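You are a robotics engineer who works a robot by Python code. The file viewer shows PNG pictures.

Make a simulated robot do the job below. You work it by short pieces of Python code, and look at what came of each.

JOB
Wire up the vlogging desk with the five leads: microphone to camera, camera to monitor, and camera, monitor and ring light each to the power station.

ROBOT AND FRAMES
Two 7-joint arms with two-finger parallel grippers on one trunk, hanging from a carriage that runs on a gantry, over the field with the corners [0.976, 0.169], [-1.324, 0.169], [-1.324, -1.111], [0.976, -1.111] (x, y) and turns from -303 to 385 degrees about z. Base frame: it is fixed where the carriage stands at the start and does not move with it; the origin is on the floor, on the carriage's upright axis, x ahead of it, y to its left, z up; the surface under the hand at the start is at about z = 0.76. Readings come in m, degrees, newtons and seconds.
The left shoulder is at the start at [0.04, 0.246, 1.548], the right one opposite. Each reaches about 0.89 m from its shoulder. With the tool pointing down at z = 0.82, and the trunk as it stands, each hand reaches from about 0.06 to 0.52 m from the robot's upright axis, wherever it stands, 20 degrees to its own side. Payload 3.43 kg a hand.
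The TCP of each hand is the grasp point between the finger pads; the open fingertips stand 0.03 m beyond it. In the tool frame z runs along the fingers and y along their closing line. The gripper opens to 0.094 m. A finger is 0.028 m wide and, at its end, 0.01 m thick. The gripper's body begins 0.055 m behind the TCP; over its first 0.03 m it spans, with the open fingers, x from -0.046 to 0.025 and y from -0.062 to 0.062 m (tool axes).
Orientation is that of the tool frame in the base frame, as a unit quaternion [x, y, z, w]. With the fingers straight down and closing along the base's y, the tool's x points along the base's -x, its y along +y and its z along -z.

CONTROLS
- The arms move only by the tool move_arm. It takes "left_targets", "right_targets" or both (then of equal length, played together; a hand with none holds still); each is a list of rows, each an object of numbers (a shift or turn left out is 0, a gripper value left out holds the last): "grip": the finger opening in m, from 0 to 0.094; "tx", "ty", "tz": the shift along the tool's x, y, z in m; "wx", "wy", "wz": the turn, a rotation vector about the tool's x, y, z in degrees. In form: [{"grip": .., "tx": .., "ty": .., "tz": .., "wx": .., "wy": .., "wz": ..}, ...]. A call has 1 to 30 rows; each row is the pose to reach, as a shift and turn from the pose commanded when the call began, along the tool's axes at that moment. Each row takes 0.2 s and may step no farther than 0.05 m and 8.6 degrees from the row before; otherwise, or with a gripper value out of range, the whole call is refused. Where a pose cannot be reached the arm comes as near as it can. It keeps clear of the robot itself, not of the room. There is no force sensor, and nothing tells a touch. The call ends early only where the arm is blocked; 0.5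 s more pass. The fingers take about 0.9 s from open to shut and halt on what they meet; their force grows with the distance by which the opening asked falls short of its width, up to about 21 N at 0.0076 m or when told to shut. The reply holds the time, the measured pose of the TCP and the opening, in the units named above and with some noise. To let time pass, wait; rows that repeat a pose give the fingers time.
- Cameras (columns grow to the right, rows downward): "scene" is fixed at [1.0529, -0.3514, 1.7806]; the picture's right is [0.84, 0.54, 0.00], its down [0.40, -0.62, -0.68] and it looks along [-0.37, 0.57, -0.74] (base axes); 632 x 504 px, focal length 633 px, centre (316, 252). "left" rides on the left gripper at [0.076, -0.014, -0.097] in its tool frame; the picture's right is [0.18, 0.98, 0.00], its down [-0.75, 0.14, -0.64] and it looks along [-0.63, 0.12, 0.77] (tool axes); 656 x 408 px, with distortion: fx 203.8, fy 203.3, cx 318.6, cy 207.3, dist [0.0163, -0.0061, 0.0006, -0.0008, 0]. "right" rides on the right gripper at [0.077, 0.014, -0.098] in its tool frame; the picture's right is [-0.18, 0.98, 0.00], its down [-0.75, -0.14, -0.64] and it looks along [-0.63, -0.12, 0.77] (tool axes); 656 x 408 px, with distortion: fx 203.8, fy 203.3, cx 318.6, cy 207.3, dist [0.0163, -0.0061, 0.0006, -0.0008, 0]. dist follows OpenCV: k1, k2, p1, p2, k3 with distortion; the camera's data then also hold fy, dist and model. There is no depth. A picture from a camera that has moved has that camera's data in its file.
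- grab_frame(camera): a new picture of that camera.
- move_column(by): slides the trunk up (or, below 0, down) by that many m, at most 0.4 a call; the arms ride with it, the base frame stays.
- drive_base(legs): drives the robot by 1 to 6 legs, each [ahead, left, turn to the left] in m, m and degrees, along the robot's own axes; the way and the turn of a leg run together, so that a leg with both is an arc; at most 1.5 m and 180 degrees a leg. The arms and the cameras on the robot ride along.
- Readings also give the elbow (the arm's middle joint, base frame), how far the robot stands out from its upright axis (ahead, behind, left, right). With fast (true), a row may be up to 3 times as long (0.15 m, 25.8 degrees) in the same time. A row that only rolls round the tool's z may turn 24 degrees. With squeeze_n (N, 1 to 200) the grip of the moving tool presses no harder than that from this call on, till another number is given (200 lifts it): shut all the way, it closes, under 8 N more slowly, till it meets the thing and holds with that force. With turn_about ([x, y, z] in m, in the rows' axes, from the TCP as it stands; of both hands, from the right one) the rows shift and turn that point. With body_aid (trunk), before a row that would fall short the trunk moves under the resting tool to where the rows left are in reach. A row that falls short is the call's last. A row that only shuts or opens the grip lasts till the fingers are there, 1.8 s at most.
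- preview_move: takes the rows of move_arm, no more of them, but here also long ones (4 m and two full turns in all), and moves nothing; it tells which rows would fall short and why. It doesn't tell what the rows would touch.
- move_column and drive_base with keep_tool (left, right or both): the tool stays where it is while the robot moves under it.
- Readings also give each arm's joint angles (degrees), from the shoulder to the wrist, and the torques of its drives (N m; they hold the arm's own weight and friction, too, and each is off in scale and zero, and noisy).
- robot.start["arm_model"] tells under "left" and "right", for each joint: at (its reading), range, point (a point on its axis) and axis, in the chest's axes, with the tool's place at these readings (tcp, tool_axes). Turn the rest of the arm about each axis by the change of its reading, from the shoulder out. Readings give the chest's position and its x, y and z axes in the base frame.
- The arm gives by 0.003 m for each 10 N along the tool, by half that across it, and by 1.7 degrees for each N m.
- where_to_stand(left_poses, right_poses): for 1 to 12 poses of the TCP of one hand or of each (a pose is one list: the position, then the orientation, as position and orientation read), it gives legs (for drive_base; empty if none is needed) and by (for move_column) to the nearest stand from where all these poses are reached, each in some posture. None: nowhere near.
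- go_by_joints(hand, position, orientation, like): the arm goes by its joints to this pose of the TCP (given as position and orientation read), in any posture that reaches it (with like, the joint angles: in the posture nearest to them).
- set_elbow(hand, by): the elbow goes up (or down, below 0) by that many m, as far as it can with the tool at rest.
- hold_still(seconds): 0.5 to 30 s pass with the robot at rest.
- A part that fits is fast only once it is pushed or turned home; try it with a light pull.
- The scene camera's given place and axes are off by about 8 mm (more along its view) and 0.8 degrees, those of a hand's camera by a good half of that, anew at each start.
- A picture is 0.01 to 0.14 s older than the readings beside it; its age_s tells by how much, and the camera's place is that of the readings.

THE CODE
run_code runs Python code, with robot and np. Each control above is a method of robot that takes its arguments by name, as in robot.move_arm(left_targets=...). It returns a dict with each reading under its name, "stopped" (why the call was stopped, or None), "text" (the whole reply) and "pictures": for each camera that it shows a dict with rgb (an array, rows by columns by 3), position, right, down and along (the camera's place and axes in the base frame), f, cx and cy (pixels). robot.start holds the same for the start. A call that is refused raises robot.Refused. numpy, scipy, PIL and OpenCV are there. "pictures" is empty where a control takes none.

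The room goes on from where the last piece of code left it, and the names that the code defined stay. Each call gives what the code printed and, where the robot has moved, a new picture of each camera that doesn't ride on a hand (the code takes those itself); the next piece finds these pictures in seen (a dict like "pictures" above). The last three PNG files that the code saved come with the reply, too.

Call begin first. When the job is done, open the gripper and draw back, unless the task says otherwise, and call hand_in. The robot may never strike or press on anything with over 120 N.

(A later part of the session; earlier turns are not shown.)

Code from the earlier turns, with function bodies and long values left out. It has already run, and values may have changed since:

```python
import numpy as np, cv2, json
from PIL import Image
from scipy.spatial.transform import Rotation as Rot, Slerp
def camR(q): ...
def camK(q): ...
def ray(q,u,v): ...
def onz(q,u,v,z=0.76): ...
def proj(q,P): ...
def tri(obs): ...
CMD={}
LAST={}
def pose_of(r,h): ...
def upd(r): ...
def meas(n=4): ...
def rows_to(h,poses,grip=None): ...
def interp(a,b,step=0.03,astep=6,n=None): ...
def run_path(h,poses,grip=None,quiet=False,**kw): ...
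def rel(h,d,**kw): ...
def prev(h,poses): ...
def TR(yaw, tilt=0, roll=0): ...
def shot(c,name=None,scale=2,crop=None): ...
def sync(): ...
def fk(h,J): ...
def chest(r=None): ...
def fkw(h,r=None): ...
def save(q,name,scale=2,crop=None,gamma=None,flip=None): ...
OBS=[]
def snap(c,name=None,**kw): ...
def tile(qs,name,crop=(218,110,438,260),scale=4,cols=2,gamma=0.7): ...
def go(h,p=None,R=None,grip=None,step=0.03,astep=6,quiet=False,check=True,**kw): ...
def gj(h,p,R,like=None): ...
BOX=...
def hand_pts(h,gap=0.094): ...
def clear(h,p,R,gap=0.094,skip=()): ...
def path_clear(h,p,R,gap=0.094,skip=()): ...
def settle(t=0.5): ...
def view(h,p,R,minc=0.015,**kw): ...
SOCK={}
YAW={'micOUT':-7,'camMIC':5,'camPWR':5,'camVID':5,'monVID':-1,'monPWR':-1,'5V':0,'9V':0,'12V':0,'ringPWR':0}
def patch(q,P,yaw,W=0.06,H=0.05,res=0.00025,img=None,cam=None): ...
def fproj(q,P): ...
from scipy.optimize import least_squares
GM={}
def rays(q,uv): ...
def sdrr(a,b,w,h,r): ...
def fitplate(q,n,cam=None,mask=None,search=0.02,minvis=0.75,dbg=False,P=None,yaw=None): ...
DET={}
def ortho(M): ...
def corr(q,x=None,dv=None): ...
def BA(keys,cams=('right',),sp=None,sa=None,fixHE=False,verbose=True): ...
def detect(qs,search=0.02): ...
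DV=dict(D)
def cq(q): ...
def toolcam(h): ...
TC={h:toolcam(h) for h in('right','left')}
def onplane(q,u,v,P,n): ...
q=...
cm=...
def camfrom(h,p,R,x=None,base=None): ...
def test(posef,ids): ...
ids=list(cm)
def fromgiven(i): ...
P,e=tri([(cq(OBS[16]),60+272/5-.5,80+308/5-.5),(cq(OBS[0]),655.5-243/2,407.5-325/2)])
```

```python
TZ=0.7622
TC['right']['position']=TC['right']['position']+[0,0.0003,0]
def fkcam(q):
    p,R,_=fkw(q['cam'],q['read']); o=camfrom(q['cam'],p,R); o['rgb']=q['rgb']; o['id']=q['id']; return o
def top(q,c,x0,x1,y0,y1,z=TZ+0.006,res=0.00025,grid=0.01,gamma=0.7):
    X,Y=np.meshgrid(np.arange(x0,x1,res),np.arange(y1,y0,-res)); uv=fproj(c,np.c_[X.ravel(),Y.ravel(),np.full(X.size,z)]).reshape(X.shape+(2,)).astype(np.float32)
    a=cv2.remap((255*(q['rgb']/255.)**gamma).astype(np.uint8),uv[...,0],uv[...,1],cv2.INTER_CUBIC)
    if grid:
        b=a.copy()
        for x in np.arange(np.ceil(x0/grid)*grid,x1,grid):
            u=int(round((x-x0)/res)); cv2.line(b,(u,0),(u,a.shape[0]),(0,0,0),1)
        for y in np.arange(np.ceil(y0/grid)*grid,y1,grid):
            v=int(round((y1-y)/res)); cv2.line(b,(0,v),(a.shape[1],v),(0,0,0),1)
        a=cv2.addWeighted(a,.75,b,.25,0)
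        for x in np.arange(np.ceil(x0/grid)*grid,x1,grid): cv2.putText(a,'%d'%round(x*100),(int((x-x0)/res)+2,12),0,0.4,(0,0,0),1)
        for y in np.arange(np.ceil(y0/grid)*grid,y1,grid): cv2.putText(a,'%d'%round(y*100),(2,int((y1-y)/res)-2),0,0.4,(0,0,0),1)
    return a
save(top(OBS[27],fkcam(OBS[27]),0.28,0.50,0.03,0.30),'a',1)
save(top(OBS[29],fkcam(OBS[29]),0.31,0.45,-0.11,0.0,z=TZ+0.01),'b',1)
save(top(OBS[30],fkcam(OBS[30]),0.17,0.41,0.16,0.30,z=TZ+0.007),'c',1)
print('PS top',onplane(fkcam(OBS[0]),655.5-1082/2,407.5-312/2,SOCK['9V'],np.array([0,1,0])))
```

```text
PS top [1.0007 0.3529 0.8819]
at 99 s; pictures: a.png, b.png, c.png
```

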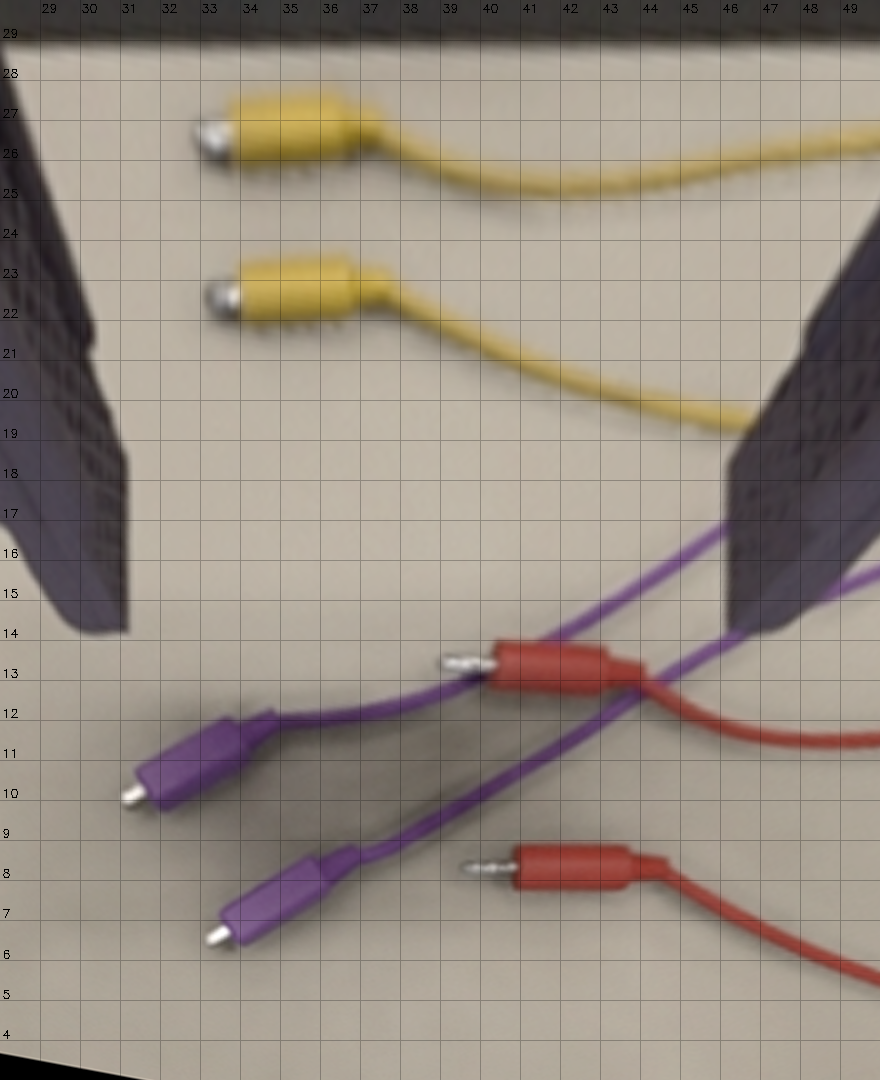

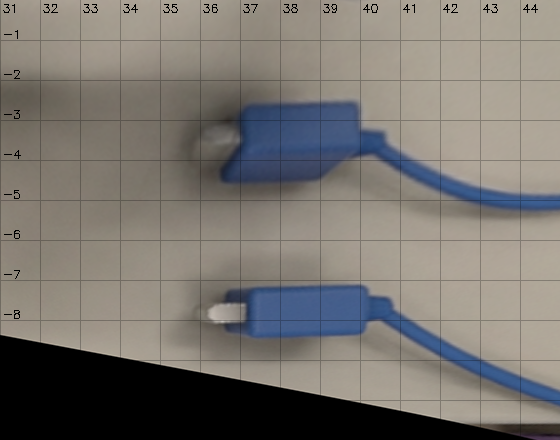

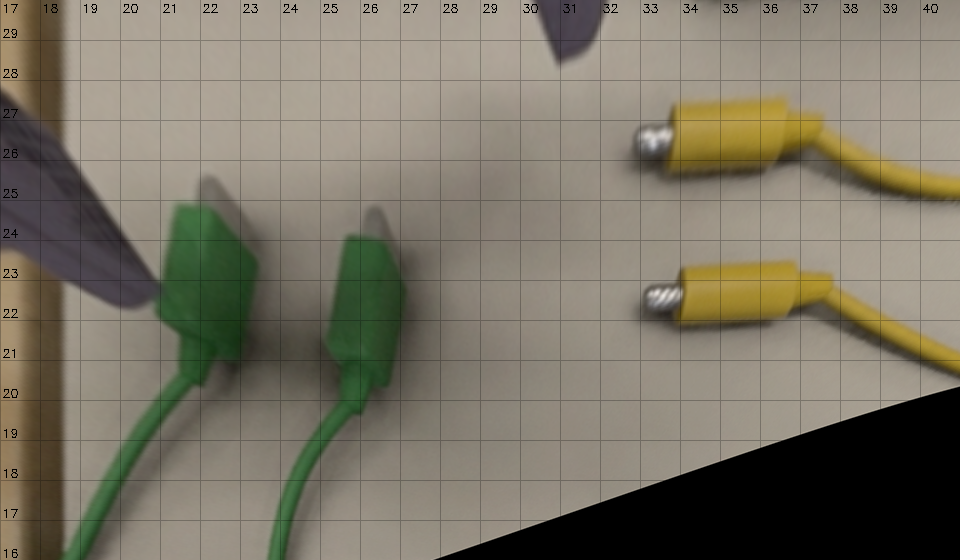

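```python
PL={'red':dict(L=28,w=10,t=10,rnd=True,l=14,tw=3.5,tt=3.5),'yellow':dict(L=28,w=11,t=11,rnd=True,l=9.5,tw=5.5,tt=5.5),
'green':dict(L=28,w=17,t=9,rnd=False,l=10,tw=12,tt=4.5),'purple':dict(L=28,w=13,t=8,rnd=False,l=7,tw=8.4,tt=2.6),'blue':dict(L=28,w=20,t=10,rnd=False,l=9,tw=14,tt=4.5)}
CH={'red':(1,-.6,-.4),'yellow':(.4,.6,-1),'green':(-.7,1,-.3),'purple':(.3,-1,.7),'blue':(-.8,-.2,1)}
def section(w,t,rnd,r=1.2):
    if rnd: a=np.arange(20)*np.pi/10; return np.c_[w/2*np.cos(a),w/2*np.sin(a)]
    return np.array([[sx*(w/2-r+r*np.cos(a)),sy*(t/2-r+r*np.sin(a))] for sx,sy,aa in((1,1,1),(-1,1,-1),(-1,-1,1),(1,-1,-1)) for a in np.radians([0,45,90][::aa])])
def parts(d):
    ring=lambda x,s:np.c_[np.full(len(s),x),s]
    s=section(d['w'],d['t'],d['rnd']); e=0.3 if d['rnd'] else 0.8; s2=section(d['w']-2*e,d['t']-2*e,d['rnd'],0.5)
    body=np.vstack([ring(0,s2),ring(-e,s),ring(-d['L']+e,s),ring(-d['L'],s2)])
    rel_=np.vstack([ring(-d['L'],section(6.4,6.4,True)),ring(-d['L']-9.5,section(5.2,5.2,True))])
    st=section(d['tw'],d['tt'],d['rnd'],0.3)
    tip=np.vstack([ring(0,st),ring(d['l']-1.5,st),ring(d['l'],st*np.array([1-1.6/d['tw'],1-1.6/d['tt']]))])
    return [body/1000,rel_/1000,tip/1000]
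def hull2(uv):
    i=cv2.convexHull(uv.astype(np.float32),returnPoints=False)[:,0]; return uv[i]
def sdpoly(H,px):
    e=np.roll(H,-1,0)-H; L=np.linalg.norm(e,axis=1); k=L>1e-6; n=np.c_[e[:,1],-e[:,0]][k]/L[k,None]; H=H[k]
    n*=np.sign(((H-H.mean(0))*n).sum(1))[:,None]
    return (px@n.T-(H*n).sum(1)).max(1)
def alpha(q,col):
    a=q['rgb'].astype(np.float32); wb=np.array(WB[q['cam']],np.float32); a=a/wb
    c=a@np.array(CH[col],np.float32); s=c/(a.mean(2)+15)
    good=(s>SMIN[col]); mx=cv2.dilate(cv2.GaussianBlur(c*good,(3,3),0.6),np.ones((5,5),np.uint8))
    near=cv2.dilate(good.astype(np.uint8),np.ones((5,5),np.uint8))>0
    al=np.clip(c/np.maximum(mx,12)/0.9,0,1)*near
    al[cv2.erode(good.astype(np.uint8),np.ones((3,3),np.uint8))>0]=1
    return al
SMIN={'red':0.45,'yellow':0.45,'green':0.25,'purple':0.3,'blue':0.35}
WB={}
for h,i,box in(('right',27,(150,20,260,60)),('left',19,(330,90,400,130))):
    m=OBS[i]['rgb'][box[1]:box[3],box[0]:box[2]].reshape(-1,3).mean(0); WB[h]=m/m.mean()
print(WB)
def plugR(yaw,pitch=0,roll=0): return Rot.from_euler('ZYX',[yaw,-pitch,roll],degrees=True)
def fitplug(col,views,P,ang,free='xyzY',dims=(),masks=None,iters=2,prior=None):
    # views: list of cams with rgb; P front centre; ang (yaw,pitch,roll)
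    d0=dict(PL[col]); x=np.r_[np.array(P)*1000,ang,[d0[k] for k in dims]].astype(float)
    idx=[i for i,k in enumerate('xyzYPR') if k in free]+list(range(6,len(x)))
    AL=[alpha(c,col) for c in views]; xi=x.copy()
    def model(x):
        d=dict(d0); d.update({k:x[6+i] for i,k in enumerate(dims)}); R=plugR(*x[3:6])
        return [R.apply(p)+x[:3]/1000 for p in parts(d)],d
    for it,(band,sig) in enumerate([(9,3.0),(5,1.2),(3,0.5)][-iters-1:]):
        ps,_=model(x); sel=[]
        for j,c in enumerate(views):
            H=[hull2(fproj(c,p)) for p in ps]; lo=np.floor(np.vstack(H).min(0)-band-1).astype(int); hi=np.ceil(np.vstack(H).max(0)+band+1).astype(int)
            U,V=np.meshgrid(np.arange(max(lo[0],0),min(hi[0],655)),np.arange(max(lo[1],0),min(hi[1],407))); px=np.c_[U.ravel(),V.ravel()]
            sb,sr,st=[sdpoly(h_,px) for h_ in H]
            m=(masks[j] if masks else GM[c['cam']])
            endp=fproj(c,plugR(*x[3:6]).apply([-(d0['L']+12)/1000,0,0])+x[:3]/1000)[0]; sc=c['f']/np.linalg.norm(c['position']-x[:3]/1000)/1000
            k=(np.minimum(sb,sr)<band)&~m[px[:,1],px[:,0]]&~((np.linalg.norm(px-endp,axis=1)<7*sc)&(sb>1.5))
            if it>0: k&=(st>1)
            px=px[k]; al=cv2.GaussianBlur(AL[j],(0,0),sig) if sig>0.6 else AL[j]
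            sel.append((px,al[px[:,1],px[:,0]]))
        def f(y):
            z=x.copy(); z[idx]=y; ps,_=model(z); out=[]
            for c,(px,al) in zip(views,sel):
                if len(px)==0: continue
                sd=np.minimum(sdpoly(hull2(fproj(c,ps[0])),px),sdpoly(hull2(fproj(c,ps[1])),px))
                out.append(1/(1+np.exp(np.clip(sd*1.7/np.hypot(sig if sig>0.6 else 0,0.75),-30,30)))-al)
            if prior is not None: out.append((z[:6]-xi[:6])/np.array(prior)*0.3)
            return np.concatenate(out)
        s=least_squares(f,x[idx],loss='soft_l1',f_scale=0.2,max_nfev=30); x[idx]=s.x
    return x[:3]/1000,x[3:6],model(x)[1],np.sqrt(np.mean(s.fun**2))
def overlay(c,items,centre=None,half=(45,32),scale=6,gamma=0.7,draw=True,pts=()):
    allp=[]
    for col,P,R in items:
        allp+=[hull2(fproj(c,R.apply(p)+P)) for p in parts(PL[col])]
    ce=np.round(np.vstack(allp).mean(0) if centre is None else centre).astype(int); u0,v0=ce[0]-half[0],ce[1]-half[1]
    im=Image.fromarray((255*(c['rgb']/255.)**gamma).astype(np.uint8)).crop((u0,v0,u0+2*half[0],v0+2*half[1])); a=np.array(im.resize((im.width*scale,im.height*scale),Image.BICUBIC))
    tf=lambda H:np.round(((H-[u0,v0]+.5)*scale-.5)*16).astype(np.int32)
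    if draw:
        for H in allp: cv2.polylines(a,[tf(H)],True,(0,255,255),1,cv2.LINE_AA,4)
    for H in pts: cv2.polylines(a,[tf(fproj(c,H))],True,(255,255,0),1,cv2.LINE_AA,4)
    return a[::-1,::-1]
def sheet(ims,name,cols=3):
    h=max(i.shape[0] for i in ims);w=max(i.shape[1] for i in ims); rows=(len(ims)+cols-1)//cols; T=np.zeros((rows*h,min(cols,len(ims))*w,3),np.uint8)
    for k,i in enumerate(ims): T[(k//cols)*h:(k//cols)*h+i.shape[0],(k%cols)*w:(k%cols)*w+i.shape[1]]=i
    Image.fromarray(T).save(name+'.png')
PG={}
init={'r2':('red',[0.4085,0.083,TZ+0.005],[180,0,0],[27,28,29]),'r1':('red',[0.403,0.133,TZ+0.009],[177,0,0],[27,28]),
'y2':('yellow',[0.340,0.226,TZ+0.0055],[183,0,0],[27,28,30,21]),'y1':('yellow',[0.338,0.266,TZ+0.0055],[183,0,0],[27,28,30,21]),
'p1':('purple',[0.318,0.103,TZ+0.0065],[210,0,90],[27,28,29]),'p2':('purple',[0.338,0.068,TZ+0.0065],[211,0,90],[27,29]),
'b1':('blue',[0.368,-0.036,TZ+0.01],[182,0,90],[29]),'b2':('blue',[0.369,-0.078,TZ+0.01],[182,0,90],[29]),
'g1':('green',[0.224,0.240,TZ+0.0085],[80,0,90],[30,28,20,23,17]),'g2':('green',[0.263,0.234,TZ+0.0085],[82,0,90],[30,20,23,17])}
ims=[]
for k,(col,P,ang,vs) in init.items():
    cs=[fkcam(OBS[i]) for i in vs]
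    dims=('L','w') if PL[col]['rnd'] else ('L','w','t')
    P,ang,d,e=fitplug(col,cs,P,ang,'xyzY' if len(vs)>1 else 'xyY',dims); PG[k]=(col,P,ang)
    print(k,P,np.round(ang,1),[round(d[j],1) for j in dims],round(e,3))
    ims.append(overlay(cs[0],[(col,P,plugR(*ang))],half=(48,32),scale=4))
sheet(ims,'t',4)
```

```text
{'right': array([1.09  , 1.0131, 0.8969]), 'left': array([1.0624, 1.0262, 0.9113])}
r2 [0.41   0.0834 0.766 ] [180.3   0.    0. ] [np.float64(28.2), np.float64(11.8)] 0.099
r1 [0.4038 0.1335 0.7689] [176.4   0.    0. ] [np.float64(27.8), np.float64(12.1)] 0.12
y2 [0.3407 0.2285 0.7659] [183.5   0.    0. ] [np.float64(28.3), np.float64(12.0)] 0.116
y1 [0.3384 0.2691 0.7657] [183.5   0.    0. ] [np.float64(28.4), np.float64(12.2)] 0.119
p1 [0.3175 0.102  0.7671] [210.2   0.   90. ] [np.float64(28.0), np.float64(12.3), np.float64(10.5)] 0.115
p2 [0.3369 0.0679 0.7665] [211.2   0.   90. ] [np.float64(28.5), np.float64(13.4), np.float64(9.3)] 0.096
b1 [ 0.3679 -0.0367  0.7722] [181.9   0.   90. ] [np.float64(26.7), np.float64(20.4), np.float64(11.6)] 0.073
b2 [ 0.3668 -0.0782  0.7722] [181.3   0.   90. ] [np.float64(34.5), np.float64(3.1), np.float64(12.6)] 0.155
g1 [0.2248 0.2431 0.7681] [78.7  0.  90. ] [np.float64(27.7), np.float64(16.0), np.float64(11.0)] 0.116
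g2 [0.2644 0.2356 0.7679] [79.2  0.  90. ] [np.float64(27.6), np.float64(16.7), np.float64(10.2)] 0.111
at 99 s; pictures: t.png
```

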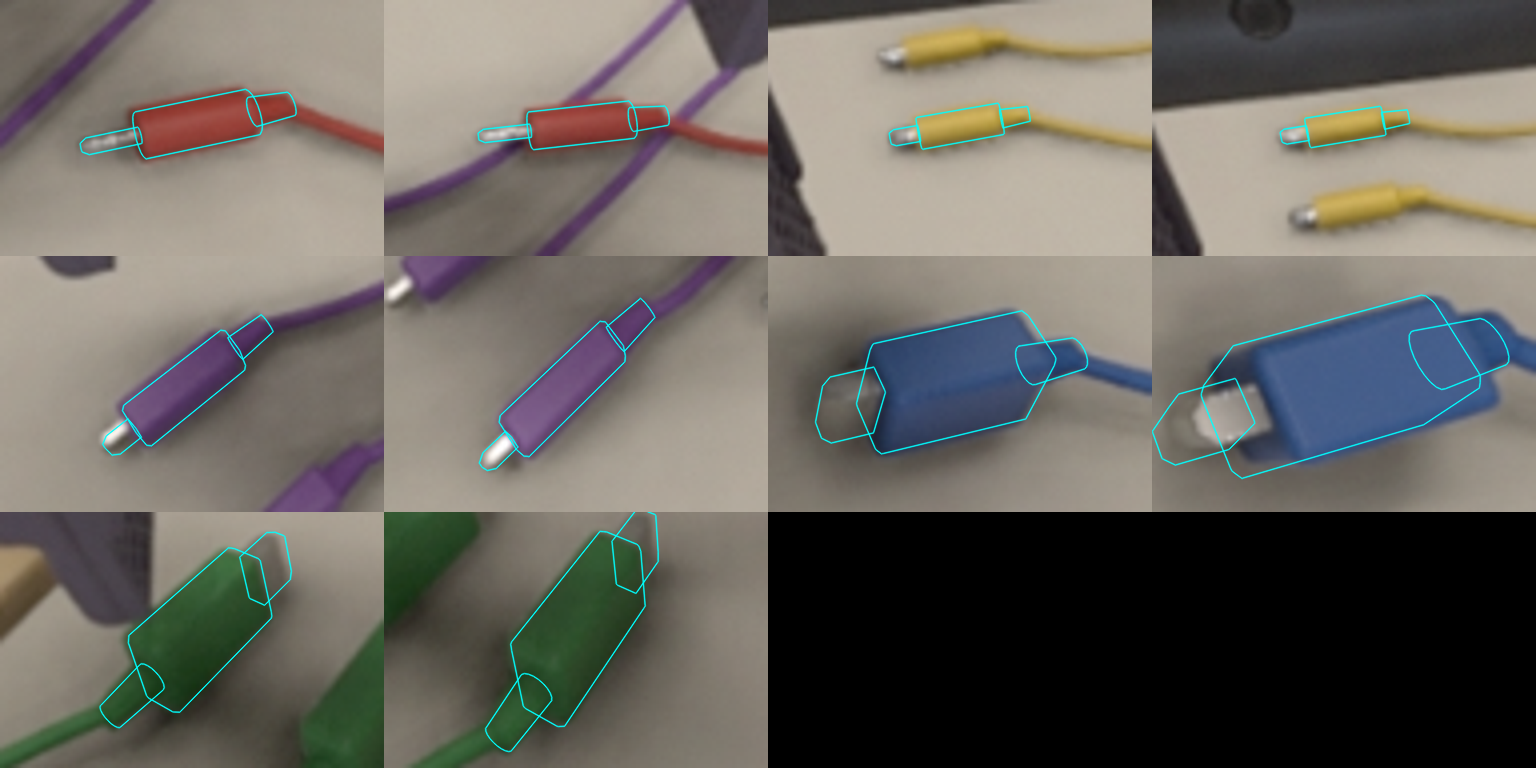

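```python
TZ=0.7602
PL['red'].update(w=11.2,t=11.2); PL['yellow'].update(w=11.4,t=11.4); PL['purple'].update(w=13.5,t=9.3); PL['green'].update(w=16.5,t=10); PL['blue'].update(w=20.5,t=11,L=27.5)
PG['b2']=('blue',np.array([0.369,-0.078,TZ+0.010]),np.array([181.5,0,90]))
def finger_hulls(gap):
    out=[]
    for s in(-1,1):
        g=gap/2+0.0012
        out.append(np.array([[x,s*(g+t),z] for x in(-.014,.014) for z,tt in((.0302,.009),(.010,.012),(-.06,.012)) for t in(0,tt)]))
        out.append(np.array([[x,s*(g+t),z] for x in(-.0145,.0145) for z,t0,tt in((.012,.008,.021),(-.06,.002,.027)) for t in(t0,tt)]))
    return out
BODYM={}
for h,pl in(('right',[(225,816),(322,650),(316,630),(320,600),(340,548),(358,512),(378,505),(505,508),(808,474),(880,455),(930,437),(952,437),(985,480),(963,530),(980,585),(1000,630),(1120,816)]),('left',[(195,816),(205,780),(325,585),(340,560),(308,556),(294,522),(322,470),(348,433),(410,433),(476,460),(760,495),(878,495),(898,500),(915,535),(905,550),(928,600),(930,625),(1030,816)])):
    m=np.zeros((816,1312),np.uint8); cv2.fillPoly(m,[np.array(pl,np.int32)],255); BODYM[h]=m[::2,::2]>0
def gmask(h,gap,grow=2):
    m=BODYM[h].astype(np.uint8)
    for H in finger_hulls(gap): cv2.fillConvexPoly(m,np.round(hull2(fproj(TC[h],H))*16).astype(np.int32),1,cv2.LINE_8,4)
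    return (cv2.dilate(m,np.ones((2*grow+1,)*2,np.uint8)) if grow else m)>0
def est(h,r=None):
    r=r or LAST; p1,R1,_=fkw(h,r); p2,R2=pose_of(r,h)
    return (p1+p2)/2,Rot.from_quat([R1.as_quat(),R2.as_quat()]).mean()
def ecam(q):
    p,R=est(q['cam'],q['read']); o=camfrom(q['cam'],p,R); o.update(rgb=q['rgb'],id=q['id'],gap=q['read'][q['cam']+'_finger_gap'],tp=p,tR=R); return o
def goto(h,p,R,**kw):
    # move so that the estimated true pose becomes (p,R)
    pe,Re=est(h); pc,Rc=CMD[h]
    return go(h,pc+(np.array(p)-pe),R*Re.inv()*Rc,**kw)
def grasp_pose(P,yaw,tilt=20,back=0.003,zc=0.002):
    R=TR(yaw,tilt); d=np.array([np.cos(np.radians(yaw)),np.sin(np.radians(yaw)),0])
    p=np.array(P)-d*back-R.apply([-.014,0,.03]); p[2]=TZ+zc-R.apply([.014,0,.03])[2]
    return p,R
def setgrip(h,g,**kw):
    r=upd(robot.move_arm(**{h+'_targets':[dict(grip=float(g))]},**kw)); settle(); return LAST[h+'_finger_gap']
def hover(h,k,tilt=20,gap=0.03,up=0.04,via=None):
    col,P,ang=PG[k]; p,R=grasp_pose(P,ang[0],tilt)
    c=path_clear(h,p+[0,0,up],R,gap); print('clear',c)
    assert c[0]>0.008
    go(h,p+[0,0,up],R,grip=gap,quiet=True); settle(0.7)
    return relocate(h,k)
def relocate(h,k,free='xyY'):
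    col,P,ang=PG[k]; c=ecam(snap(h))
    P2,a2,d,e=fitplug(col,[c],P,ang,free,masks=[gmask(h,c['gap'])]); print(k,P2,np.round(a2,1),'moved',np.round((P2-P)*1000,1),'e',round(e,3),'J',LAST[h+'_joint angles'])
    PG[k]=(col,P2,a2); return overlay(c,[(col,P2,plugR(*a2))],half=(70,55),scale=4,pts=[c['tR'].apply(H[cv2.convexHull(fproj(TC[h],H).astype(np.float32),returnPoints=False)[:,0]])+c['tp'] for H in finger_hulls(c['gap'])])
go('right',[0.33,0.19,0.87],TR(140,20),grip=0.03)
im=hover('right','y2'); sheet([im],'t')
```

```text
right at [0.3295 0.19   0.8695] err mm [-0.5  0.  -0.5] ang 0.49 gap 0.0305 J [-2.0, 6.0, -16.4, 94.5, -44.5, -67.2, 11.7]
clear (np.float64(0.0), 'camH', 63)
Traceback (most recent call last):
  File "code26", line 45, in <module>
    im=hover('right','y2'); sheet([im],'t')
  File "code26", line 37, in hover
    assert c[0]>0.008
           ^^^^^^^^^^
AssertionError
at 100 s; pictures: scene
```

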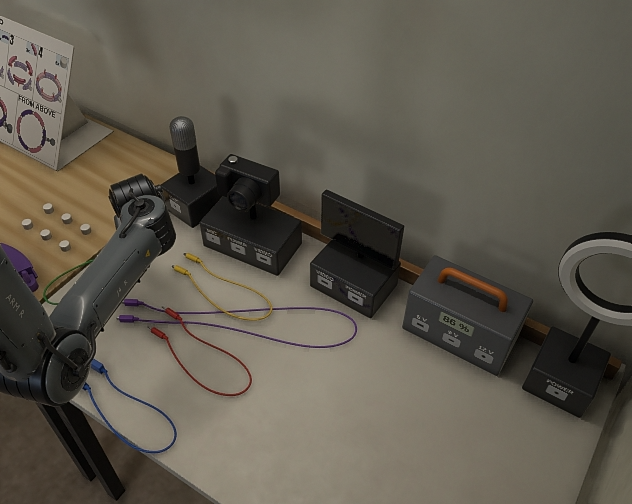

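```python
BOX['camH']=([0.36,0.32,0.895],[0.52,0.42,0.99]); BOX['ps']=([0.805,0.352,0.7],[1.015,0.48,0.885])
im=hover('right','y2'); sheet([im],'t')
```

```text
clear (np.float64(0.024185440881403925), 'camH', 78)
y2 [0.3418 0.2279 0.7659] [183.4   0.    0. ] moved [ 1.1 -0.6  0. ] e 0.103 J [17.8, 9.0, -14.5, 65.3, -71.3, -55.3, -13.3]
at 103 s; pictures: scene, t.png
```

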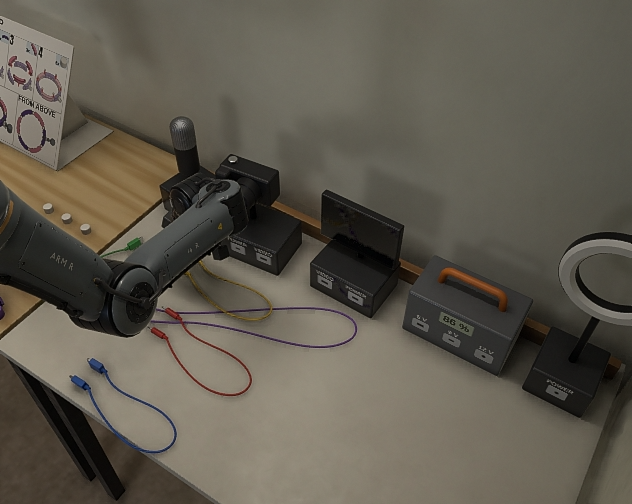

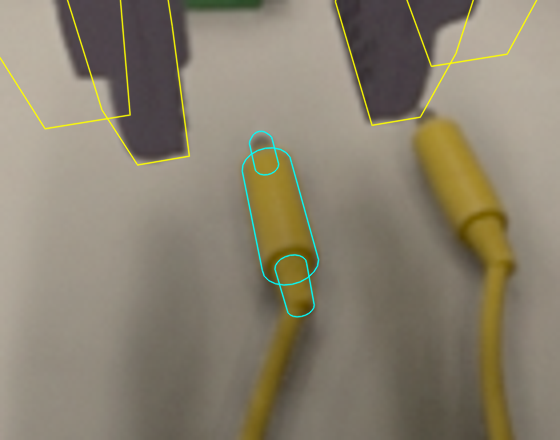

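```python
def finger_hulls(gap):
    out=[]
    for s in(-1,1):
        g=gap/2+0.0013
        out.append(np.array([[x,s*(g+t),z] for x in(-.014,.014) for z,tt in((.0295,.007),(.010,.0095),(-.06,.012)) for t in(0,tt)]))
        out.append(np.array([[x,s*(g+t),z] for x in(-.0145,.0145) for z,t0,tt in((.003,.004,.0135),(-.06,.002,.021)) for t in(t0,tt)]))
    return out
HELD={}
def fpts(c,h): return [c['tR'].apply(H[cv2.convexHull(fproj(TC[h],H).astype(np.float32),returnPoints=False)[:,0]])+c['tp'] for H in finger_hulls(c['gap'])]
def grasp(h,k,tilt=20,lift=0.03,zc=0.002,back=0.003):
    col,P,ang=PG[k]; p,R=grasp_pose(P,ang[0],tilt,zc=zc,back=back)
    goto(h,p+[0,0,0.012],R,quiet=True,step=0.015); settle()
    goto(h,p,R,quiet=True,step=0.006); settle()
    pe,Re=est(h); print('at grasp err',np.round((pe-p)*1000,1))
    c0=ecam(snap(h))
    g=setgrip(h,0.0); pe,Re=est(h)
    Pt=Re.inv().apply(P-pe); Pt[1]=0
    HELD[h]=dict(k=k,col=col,P=Pt,R=TR(ang[0],tilt).inv()*plugR(*ang))
    print('gap',g,'plug in tool',Pt*1000)
    rel(h,[0,0,lift],quiet=True,step=0.01); settle()
    c=ecam(snap(h)); print('gap',LAST[h+'_finger_gap'])
    return [overlay(c0,[(col,P,plugR(*ang))],half=(45,45),scale=6),inhand_im(h,c)]
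def inhand_im(h,c,draw=True,**kw):
    H=HELD[h]; o=dict(half=(45,45),scale=6); o.update(kw)
    return overlay(c,[(H['col'],c['tp']+c['tR'].apply(H['P']),c['tR']*H['R'])],draw=draw,**o)
ims=grasp('right','y2'); c=ecam(OBS[-1]); sheet(ims+[inhand_im('right',c,False,gamma=0.5)],'t')
```

```text
at grasp err [-0.2  0.4  1.3]
gap 0.0109 plug in tool [-14.5187   0.      37.679 ]
gap 0.0109
at 109 s; pictures: scene, t.png
```

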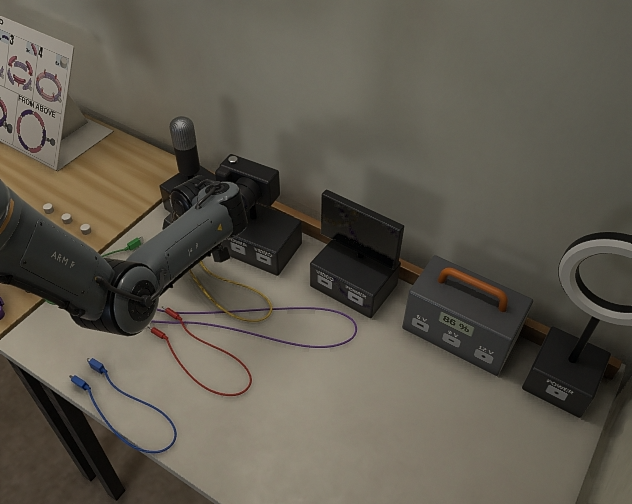

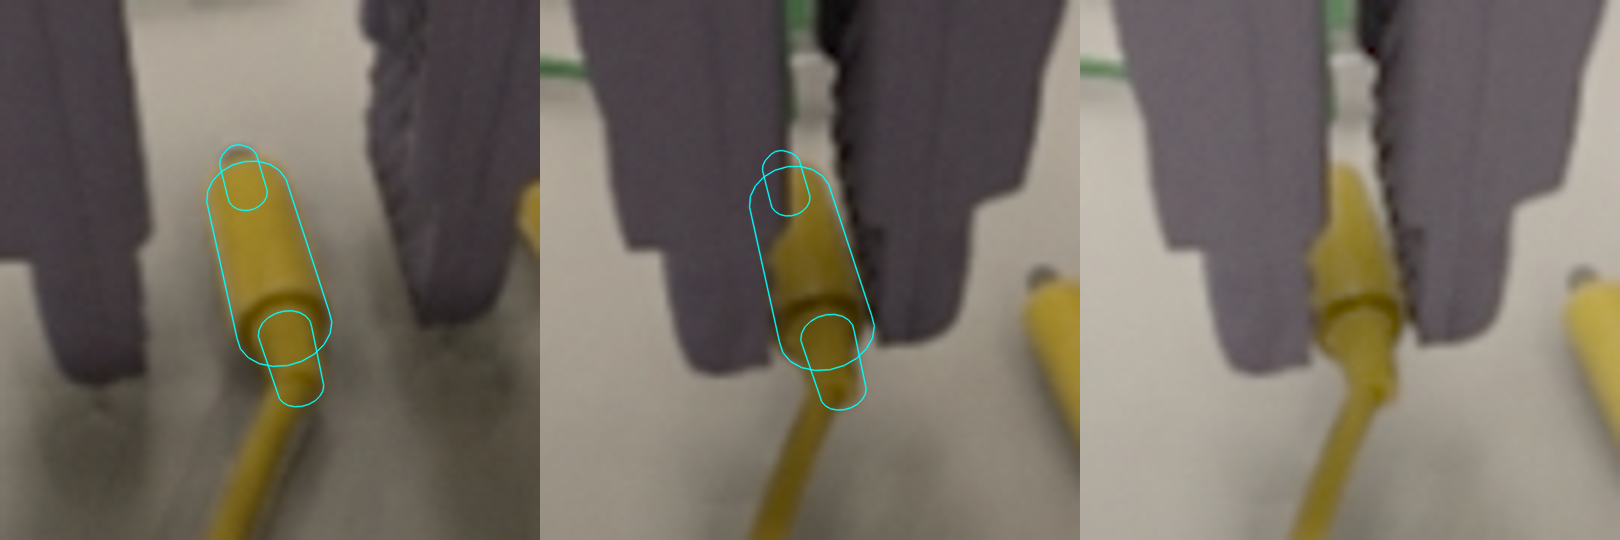

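```python
go('right',[0.40,0.17,0.90],TR(160,20),quiet=True)
go('right',[0.55,0.12,0.96],TR(90,20))
print(LAST['stands out'])
r=upd(robot.drive_base(legs=[[0,-0.33,0]])); sync(); print(r['stopped'],LAST['robot x, y, heading'],CMD['left'][0],CMD['right'][0],LAST['stands out'],LAST['right_finger_gap'])
snap('left','left',gamma=0.8,scale=1.5)
```

```text
right at [0.5502 0.1191 0.9604] err mm [ 0.2 -0.9  0.4] ang 0.23 gap 0.0109 J [-14.6, 38.6, -3.1, 123.4, -73.5, -60.0, 98.1]
[0.365, 0.198, 0.475, 0.536]
None [0.5854, -0.2199, 90.4] [0.2984 0.101  1.0001] [0.881  0.121  0.9597] [0.365, 0.198, 0.475, 0.536] 0.0109
at 116 s; pictures: scene, left.png
```

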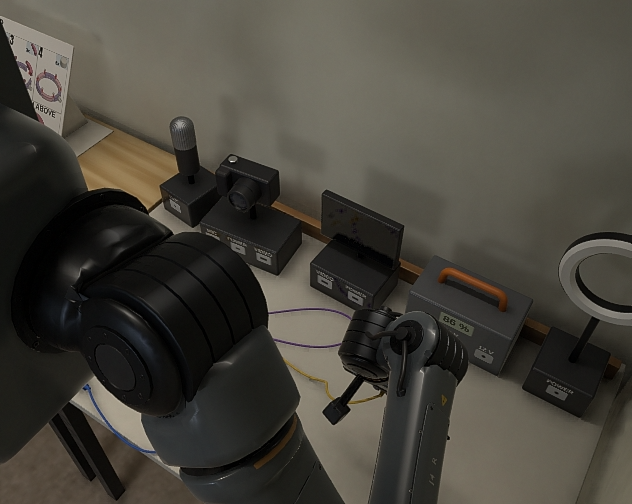

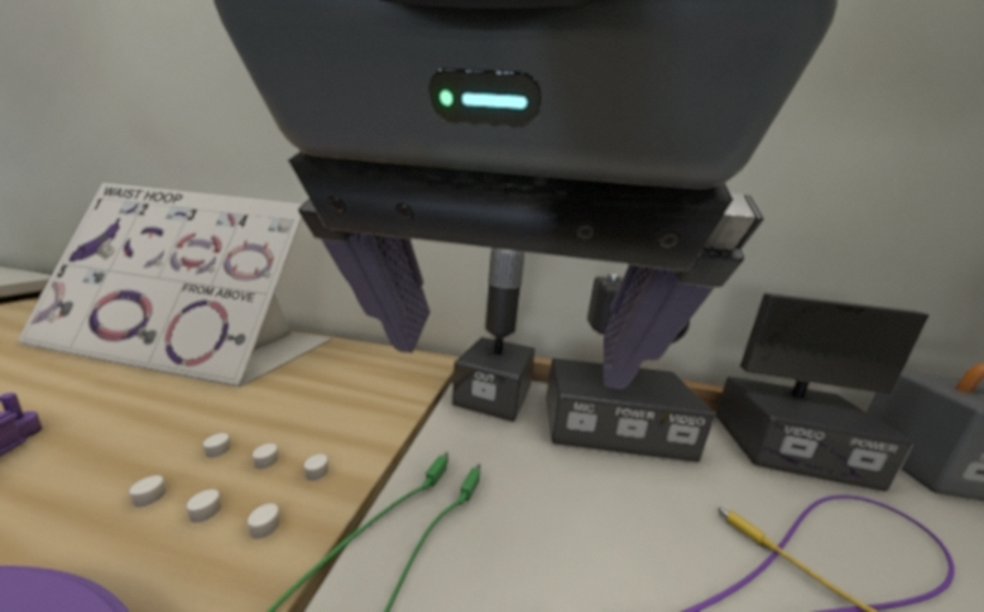

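```python
def elbow(h,by):
    r=upd(robot.set_elbow(hand=h,by=by)); sync(); print(h,'elbow',LAST[h+'_elbow'],LAST[h+'_joint angles'],LAST['stands out'],r['stopped'])
print(LAST['right_elbow']); elbow('right',-0.07)
go('right',[0.99,0.14,0.96],TR(90,20)); print(LAST['right_elbow'],LAST['stands out'])
```

```text
[1.0395, -0.2141, 1.1505]
right elbow [0.9801, -0.2304, 1.1154] [-15.9, 25.4, 6.9, 122.5, -81.5, -65.3, 90.3] [0.365, 0.198, 0.475, 0.465] None
right at [0.9907 0.1394 0.9604] err mm [ 0.7 -0.6  0.4] ang 0.36 gap 0.0109 J [-19.8, 43.1, 12.1, 114.9, -70.3, -46.7, 84.1]
[1.0707, -0.2334, 1.1796] [0.383, 0.198, 0.475, 0.558]
at 119 s; pictures: scene
```

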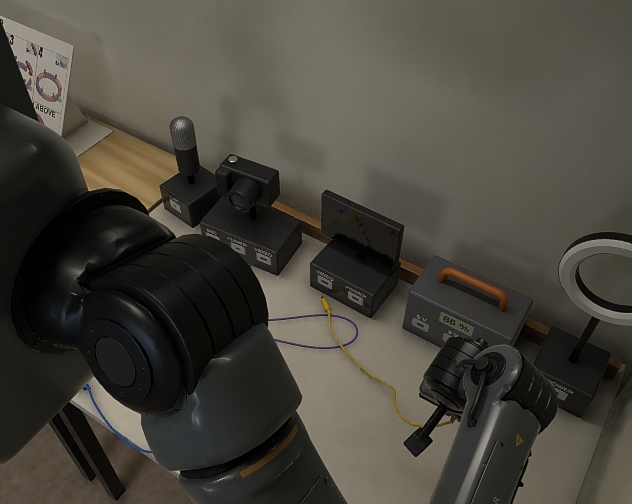

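```python
go('left',[0.5,0.14,0.97],TR(70,15)); settle()
snap('left','left',gamma=0.8,scale=1.5); snap('right','right',gamma=0.8,scale=1.5)
```

```text
left at [0.499  0.1397 0.9692] err mm [-1.  -0.3 -0.8] ang 0.11 gap 0.0941 J [-11.1, 0.6, -16.8, 117.9, -38.7, -92.9, 34.5]
at 122 s; pictures: scene, left.png, right.png
```

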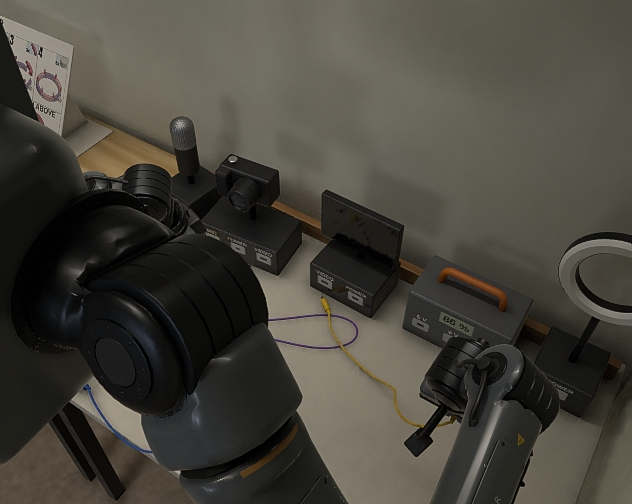

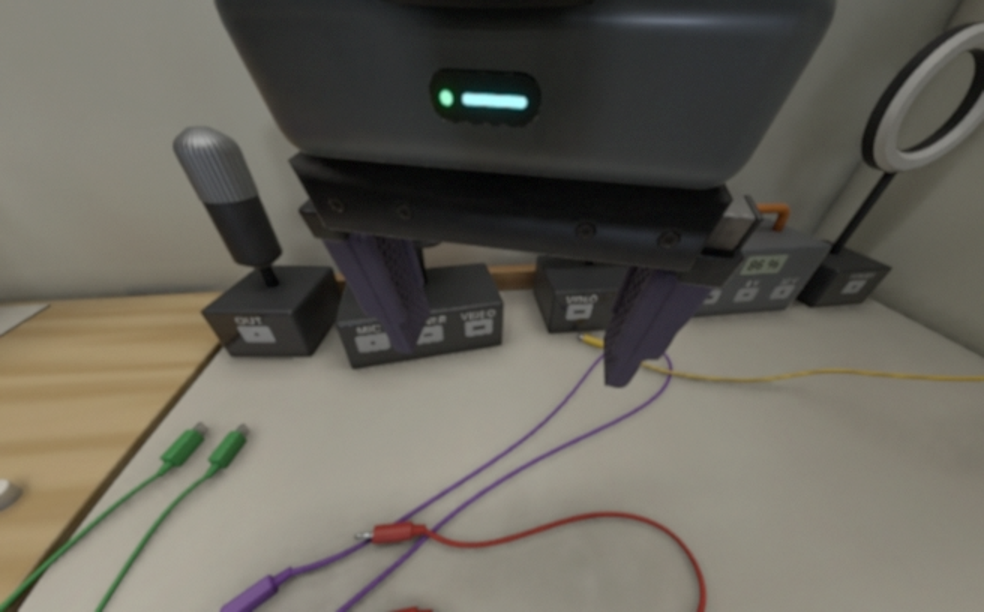

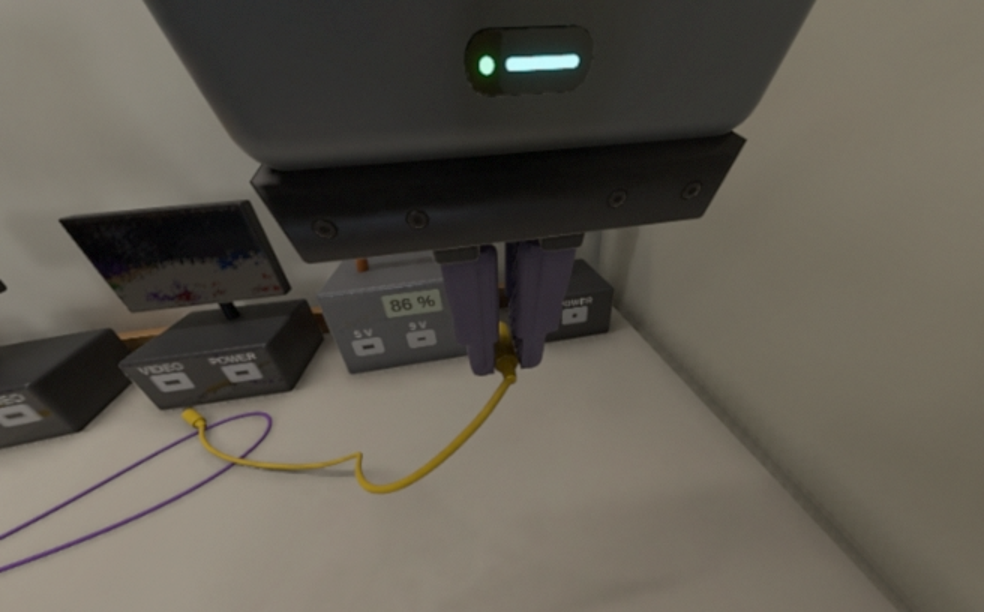

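```python
c=ecam(OBS[-1]); print('wall foot',onz(c,655-700/1.5,407-395/1.5,TZ),onz(c,655-880/1.5,407-590/1.5,TZ))
go('right',[1.0,0.10,0.87],TR(90,20)); print(LAST['right_elbow'],LAST['stands out'])
elbow('right',-0.05)
go('right',[1.06,0.08,0.85],TR(85,20)); print(LAST['right_elbow'],LAST['stands out']); settle()
snap('right','right',gamma=0.8,scale=1.5)
```

```text
wall foot [1.2066 0.2284 0.7602] [1.2038 0.0664 0.7602]
right at [0.9998 0.0974 0.8708] err mm [-0.2 -2.6  0.8] ang 0.4 gap 0.0107 J [-30.0, 38.0, 9.1, 106.8, -45.1, -43.2, 59.6]
[1.0452, -0.2835, 1.1759] [0.4, 0.13, 0.307, 0.53]
right elbow [0.9578, -0.2904, 1.1221] [-26.4, 20.1, 22.4, 105.9, -53.0, -51.4, 43.9] [0.399, 0.141, 0.307, 0.523] None
right at [1.0591 0.0793 0.8515] err mm [-0.9 -0.7  1.5] ang 0.08 gap 0.0107 J [-28.0, 22.0, 27.0, 99.0, -49.5, -45.5, 41.2]
[0.9743, -0.3007, 1.1326] [0.399, 0.153, 0.307, 0.564]
at 126 s; pictures: scene, right.png
```

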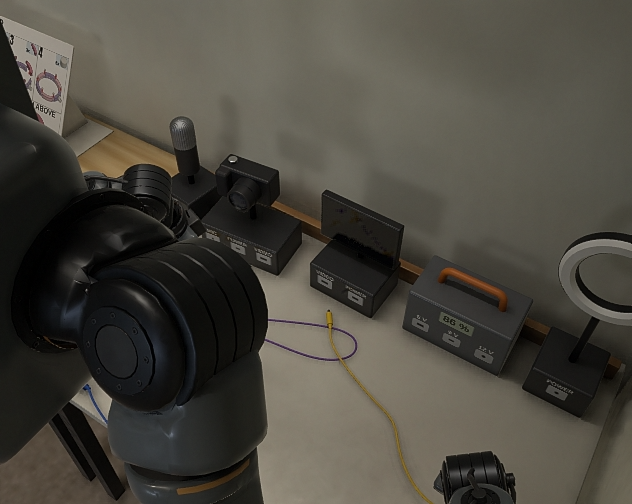

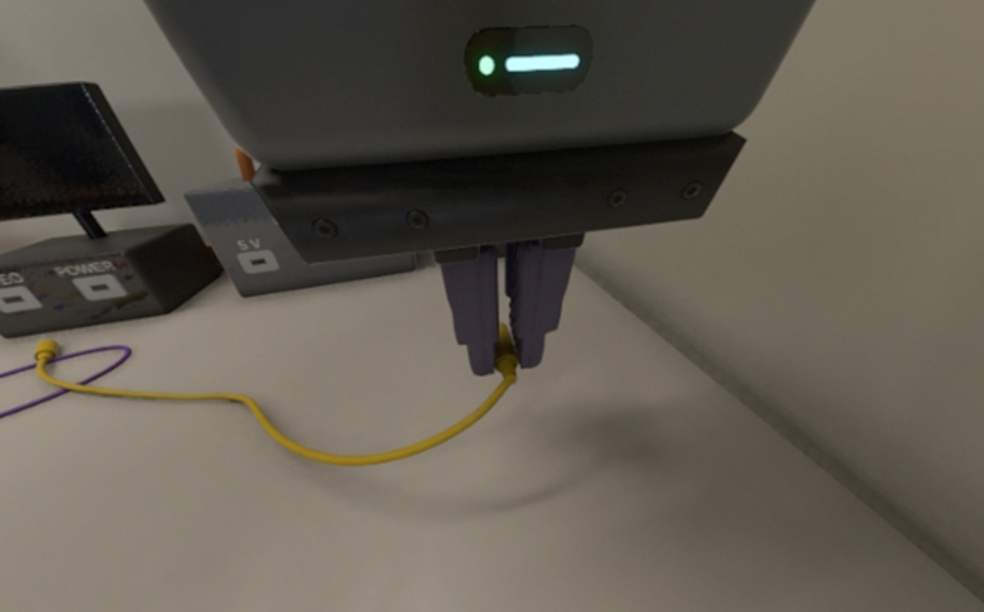

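```python
def laydown(h,xy,yaw,tilt=20,gap=0.03,zc=0.003,up=0.06):
    R=TR(yaw,tilt); H=HELD[h]; p=np.array([xy[0],xy[1],0])-R.apply(H['P']); p[2]=TZ+zc-R.apply([.014,0,.03])[2]
    goto(h,p+[0,0,0.02],R,quiet=True,step=0.02); settle(); goto(h,p,R,quiet=True,step=0.007); settle()
    pe,Re=est(h); Rw=Re*H['R']; e=Rw.as_euler('ZYX',degrees=True); col=H['col']
    P=pe+Re.apply(H['P']); P[2]=PG[H['k']][1][2]
    PG[H['k']]=(col,P,np.array([e[0],0,e[2]]))
    setgrip(h,gap); rel(h,[0,0,up],quiet=True,step=0.015); settle(); HELD.pop(h)
laydown('right',(1.08,0.16),88)
snap('right','a',gamma=0.8,scale=1.2)
go('right',[0.85,0.18,0.88],TR(110,20)); go('left',[0.35,0.12,1.0],TR(90,30)); 
go('right',[0.74,0.22,0.86],TR(130,15)); settle()
c=ecam(snap('right')); save(top(c,c,0.58,0.80,0.18,0.36),'t',1)
```

```text
right at [0.8491 0.1834 0.8799] err mm [-0.9  3.4 -0.1] ang 0.49 gap 0.0294 J [-10.6, 17.6, 1.4, 102.8, -51.7, -61.4, 37.7]
left at [0.3508 0.1179 1.0015] err mm [ 0.8 -2.1  1.5] ang 0.44 gap 0.0941 J [-27.7, 22.9, -4.4, 134.8, -28.9, -72.2, 49.5]
right at [0.7373 0.2236 0.8587] err mm [-2.7  3.6 -1.3] ang 0.25 gap 0.0294 J [4.5, 12.5, -13.7, 88.3, -54.3, -65.9, 29.0]
at 138 s; pictures: scene, a.png, t.png
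```

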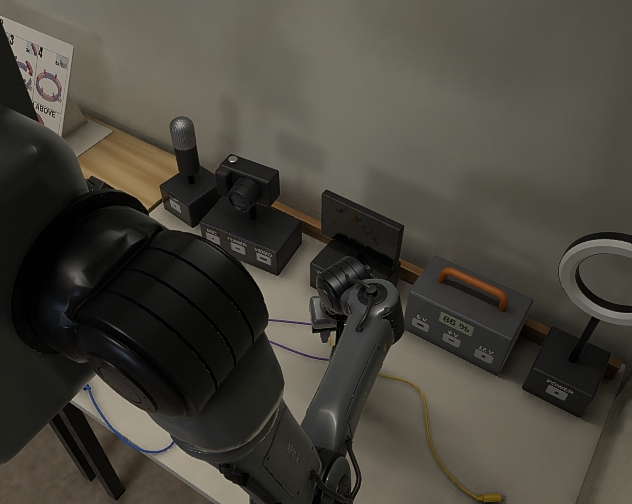

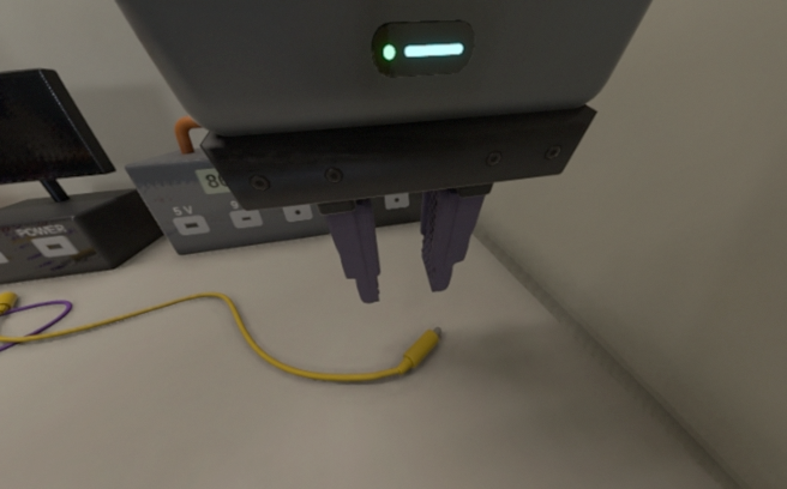

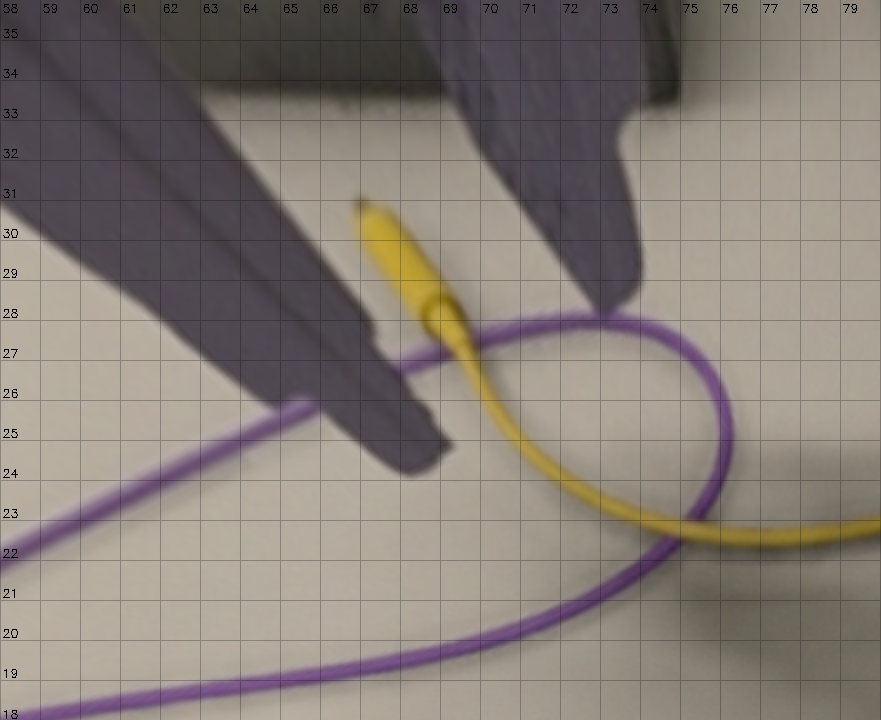

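```python
PG['y1']=('yellow',np.array([0.674,0.301,TZ+0.0057]),np.array([124.,0,0]))
im0=relocate('right','y1')
im1=hover('right','y1',gap=0.023,up=0.035)
print(clear('right',*grasp_pose(PG['y1'][1],PG['y1'][2][0],20,back=-0.003),0.023,skip=('table',)))
sheet([im0,im1],'t')
```

```text
y1 [0.6722 0.3054 0.7659] [126.7   0.    0. ] moved [-1.8  4.4  0. ] e 0.089 J [4.5, 12.5, -13.6, 88.4, -54.3, -65.8, 29.1]
clear (np.float64(0.022187616363623486), 'mon', 1)
y1 [0.6735 0.3048 0.7659] [126.6   0.    0. ] moved [ 1.3 -0.6  0. ] e 0.112 J [14.5, 10.1, -25.2, 72.3, -35.0, -55.9, 22.4]
(np.float64(0.018009923984585507), 'mon', 1)
at 139 s; pictures: scene, t.png
```

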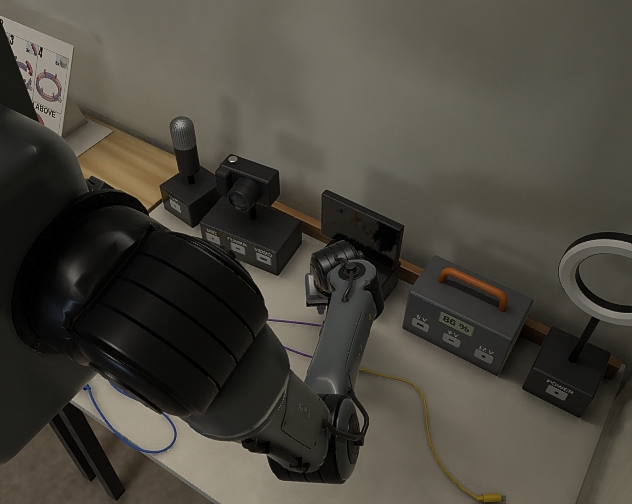

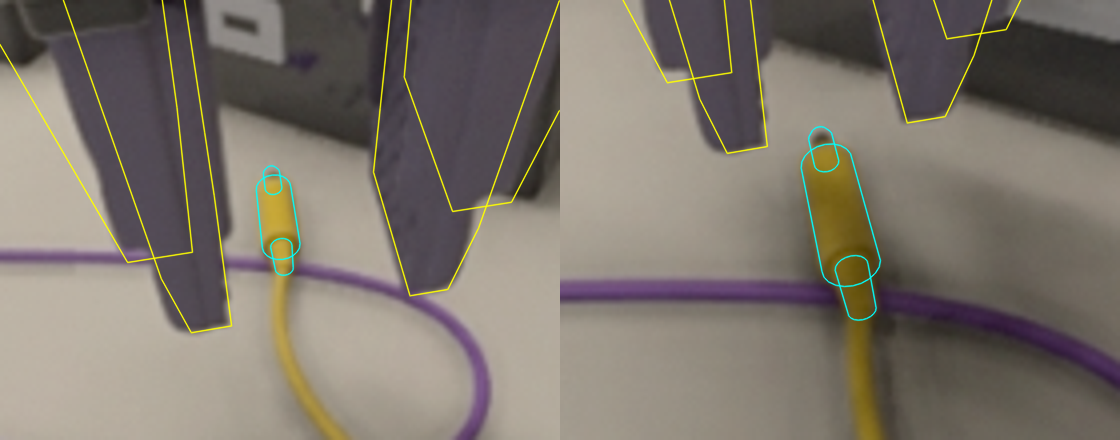

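```python
ims=grasp('right','y1',back=-0.002,lift=0.05)
assert LAST['right_finger_gap']>0.008
go('right',[0.78,0.17,0.88],TR(115,20),quiet=True)
go('right',[0.92,0.12,0.86],TR(100,20),quiet=True)
laydown('right',(0.99,0.17),95)
go('right',[0.93,0.12,0.95],TR(90,5)); settle(); print(LAST['stands out'])
snap('right','right',gamma=0.8,scale=1.5)
```

```text
at grasp err [-0.3 -0.4  0.9]
gap 0.0103 plug in tool [-9.8291  0.     35.7359]
gap 0.0103
right at [0.9288 0.1236 0.948 ] err mm [-1.2  3.6 -2. ] ang 0.67 gap 0.0304 J [6.0, 55.6, -24.2, 112.4, -83.7, -40.5, 118.7]
[0.402, 0.149, 0.453, 0.603]
at 157 s; pictures: scene, right.png
```

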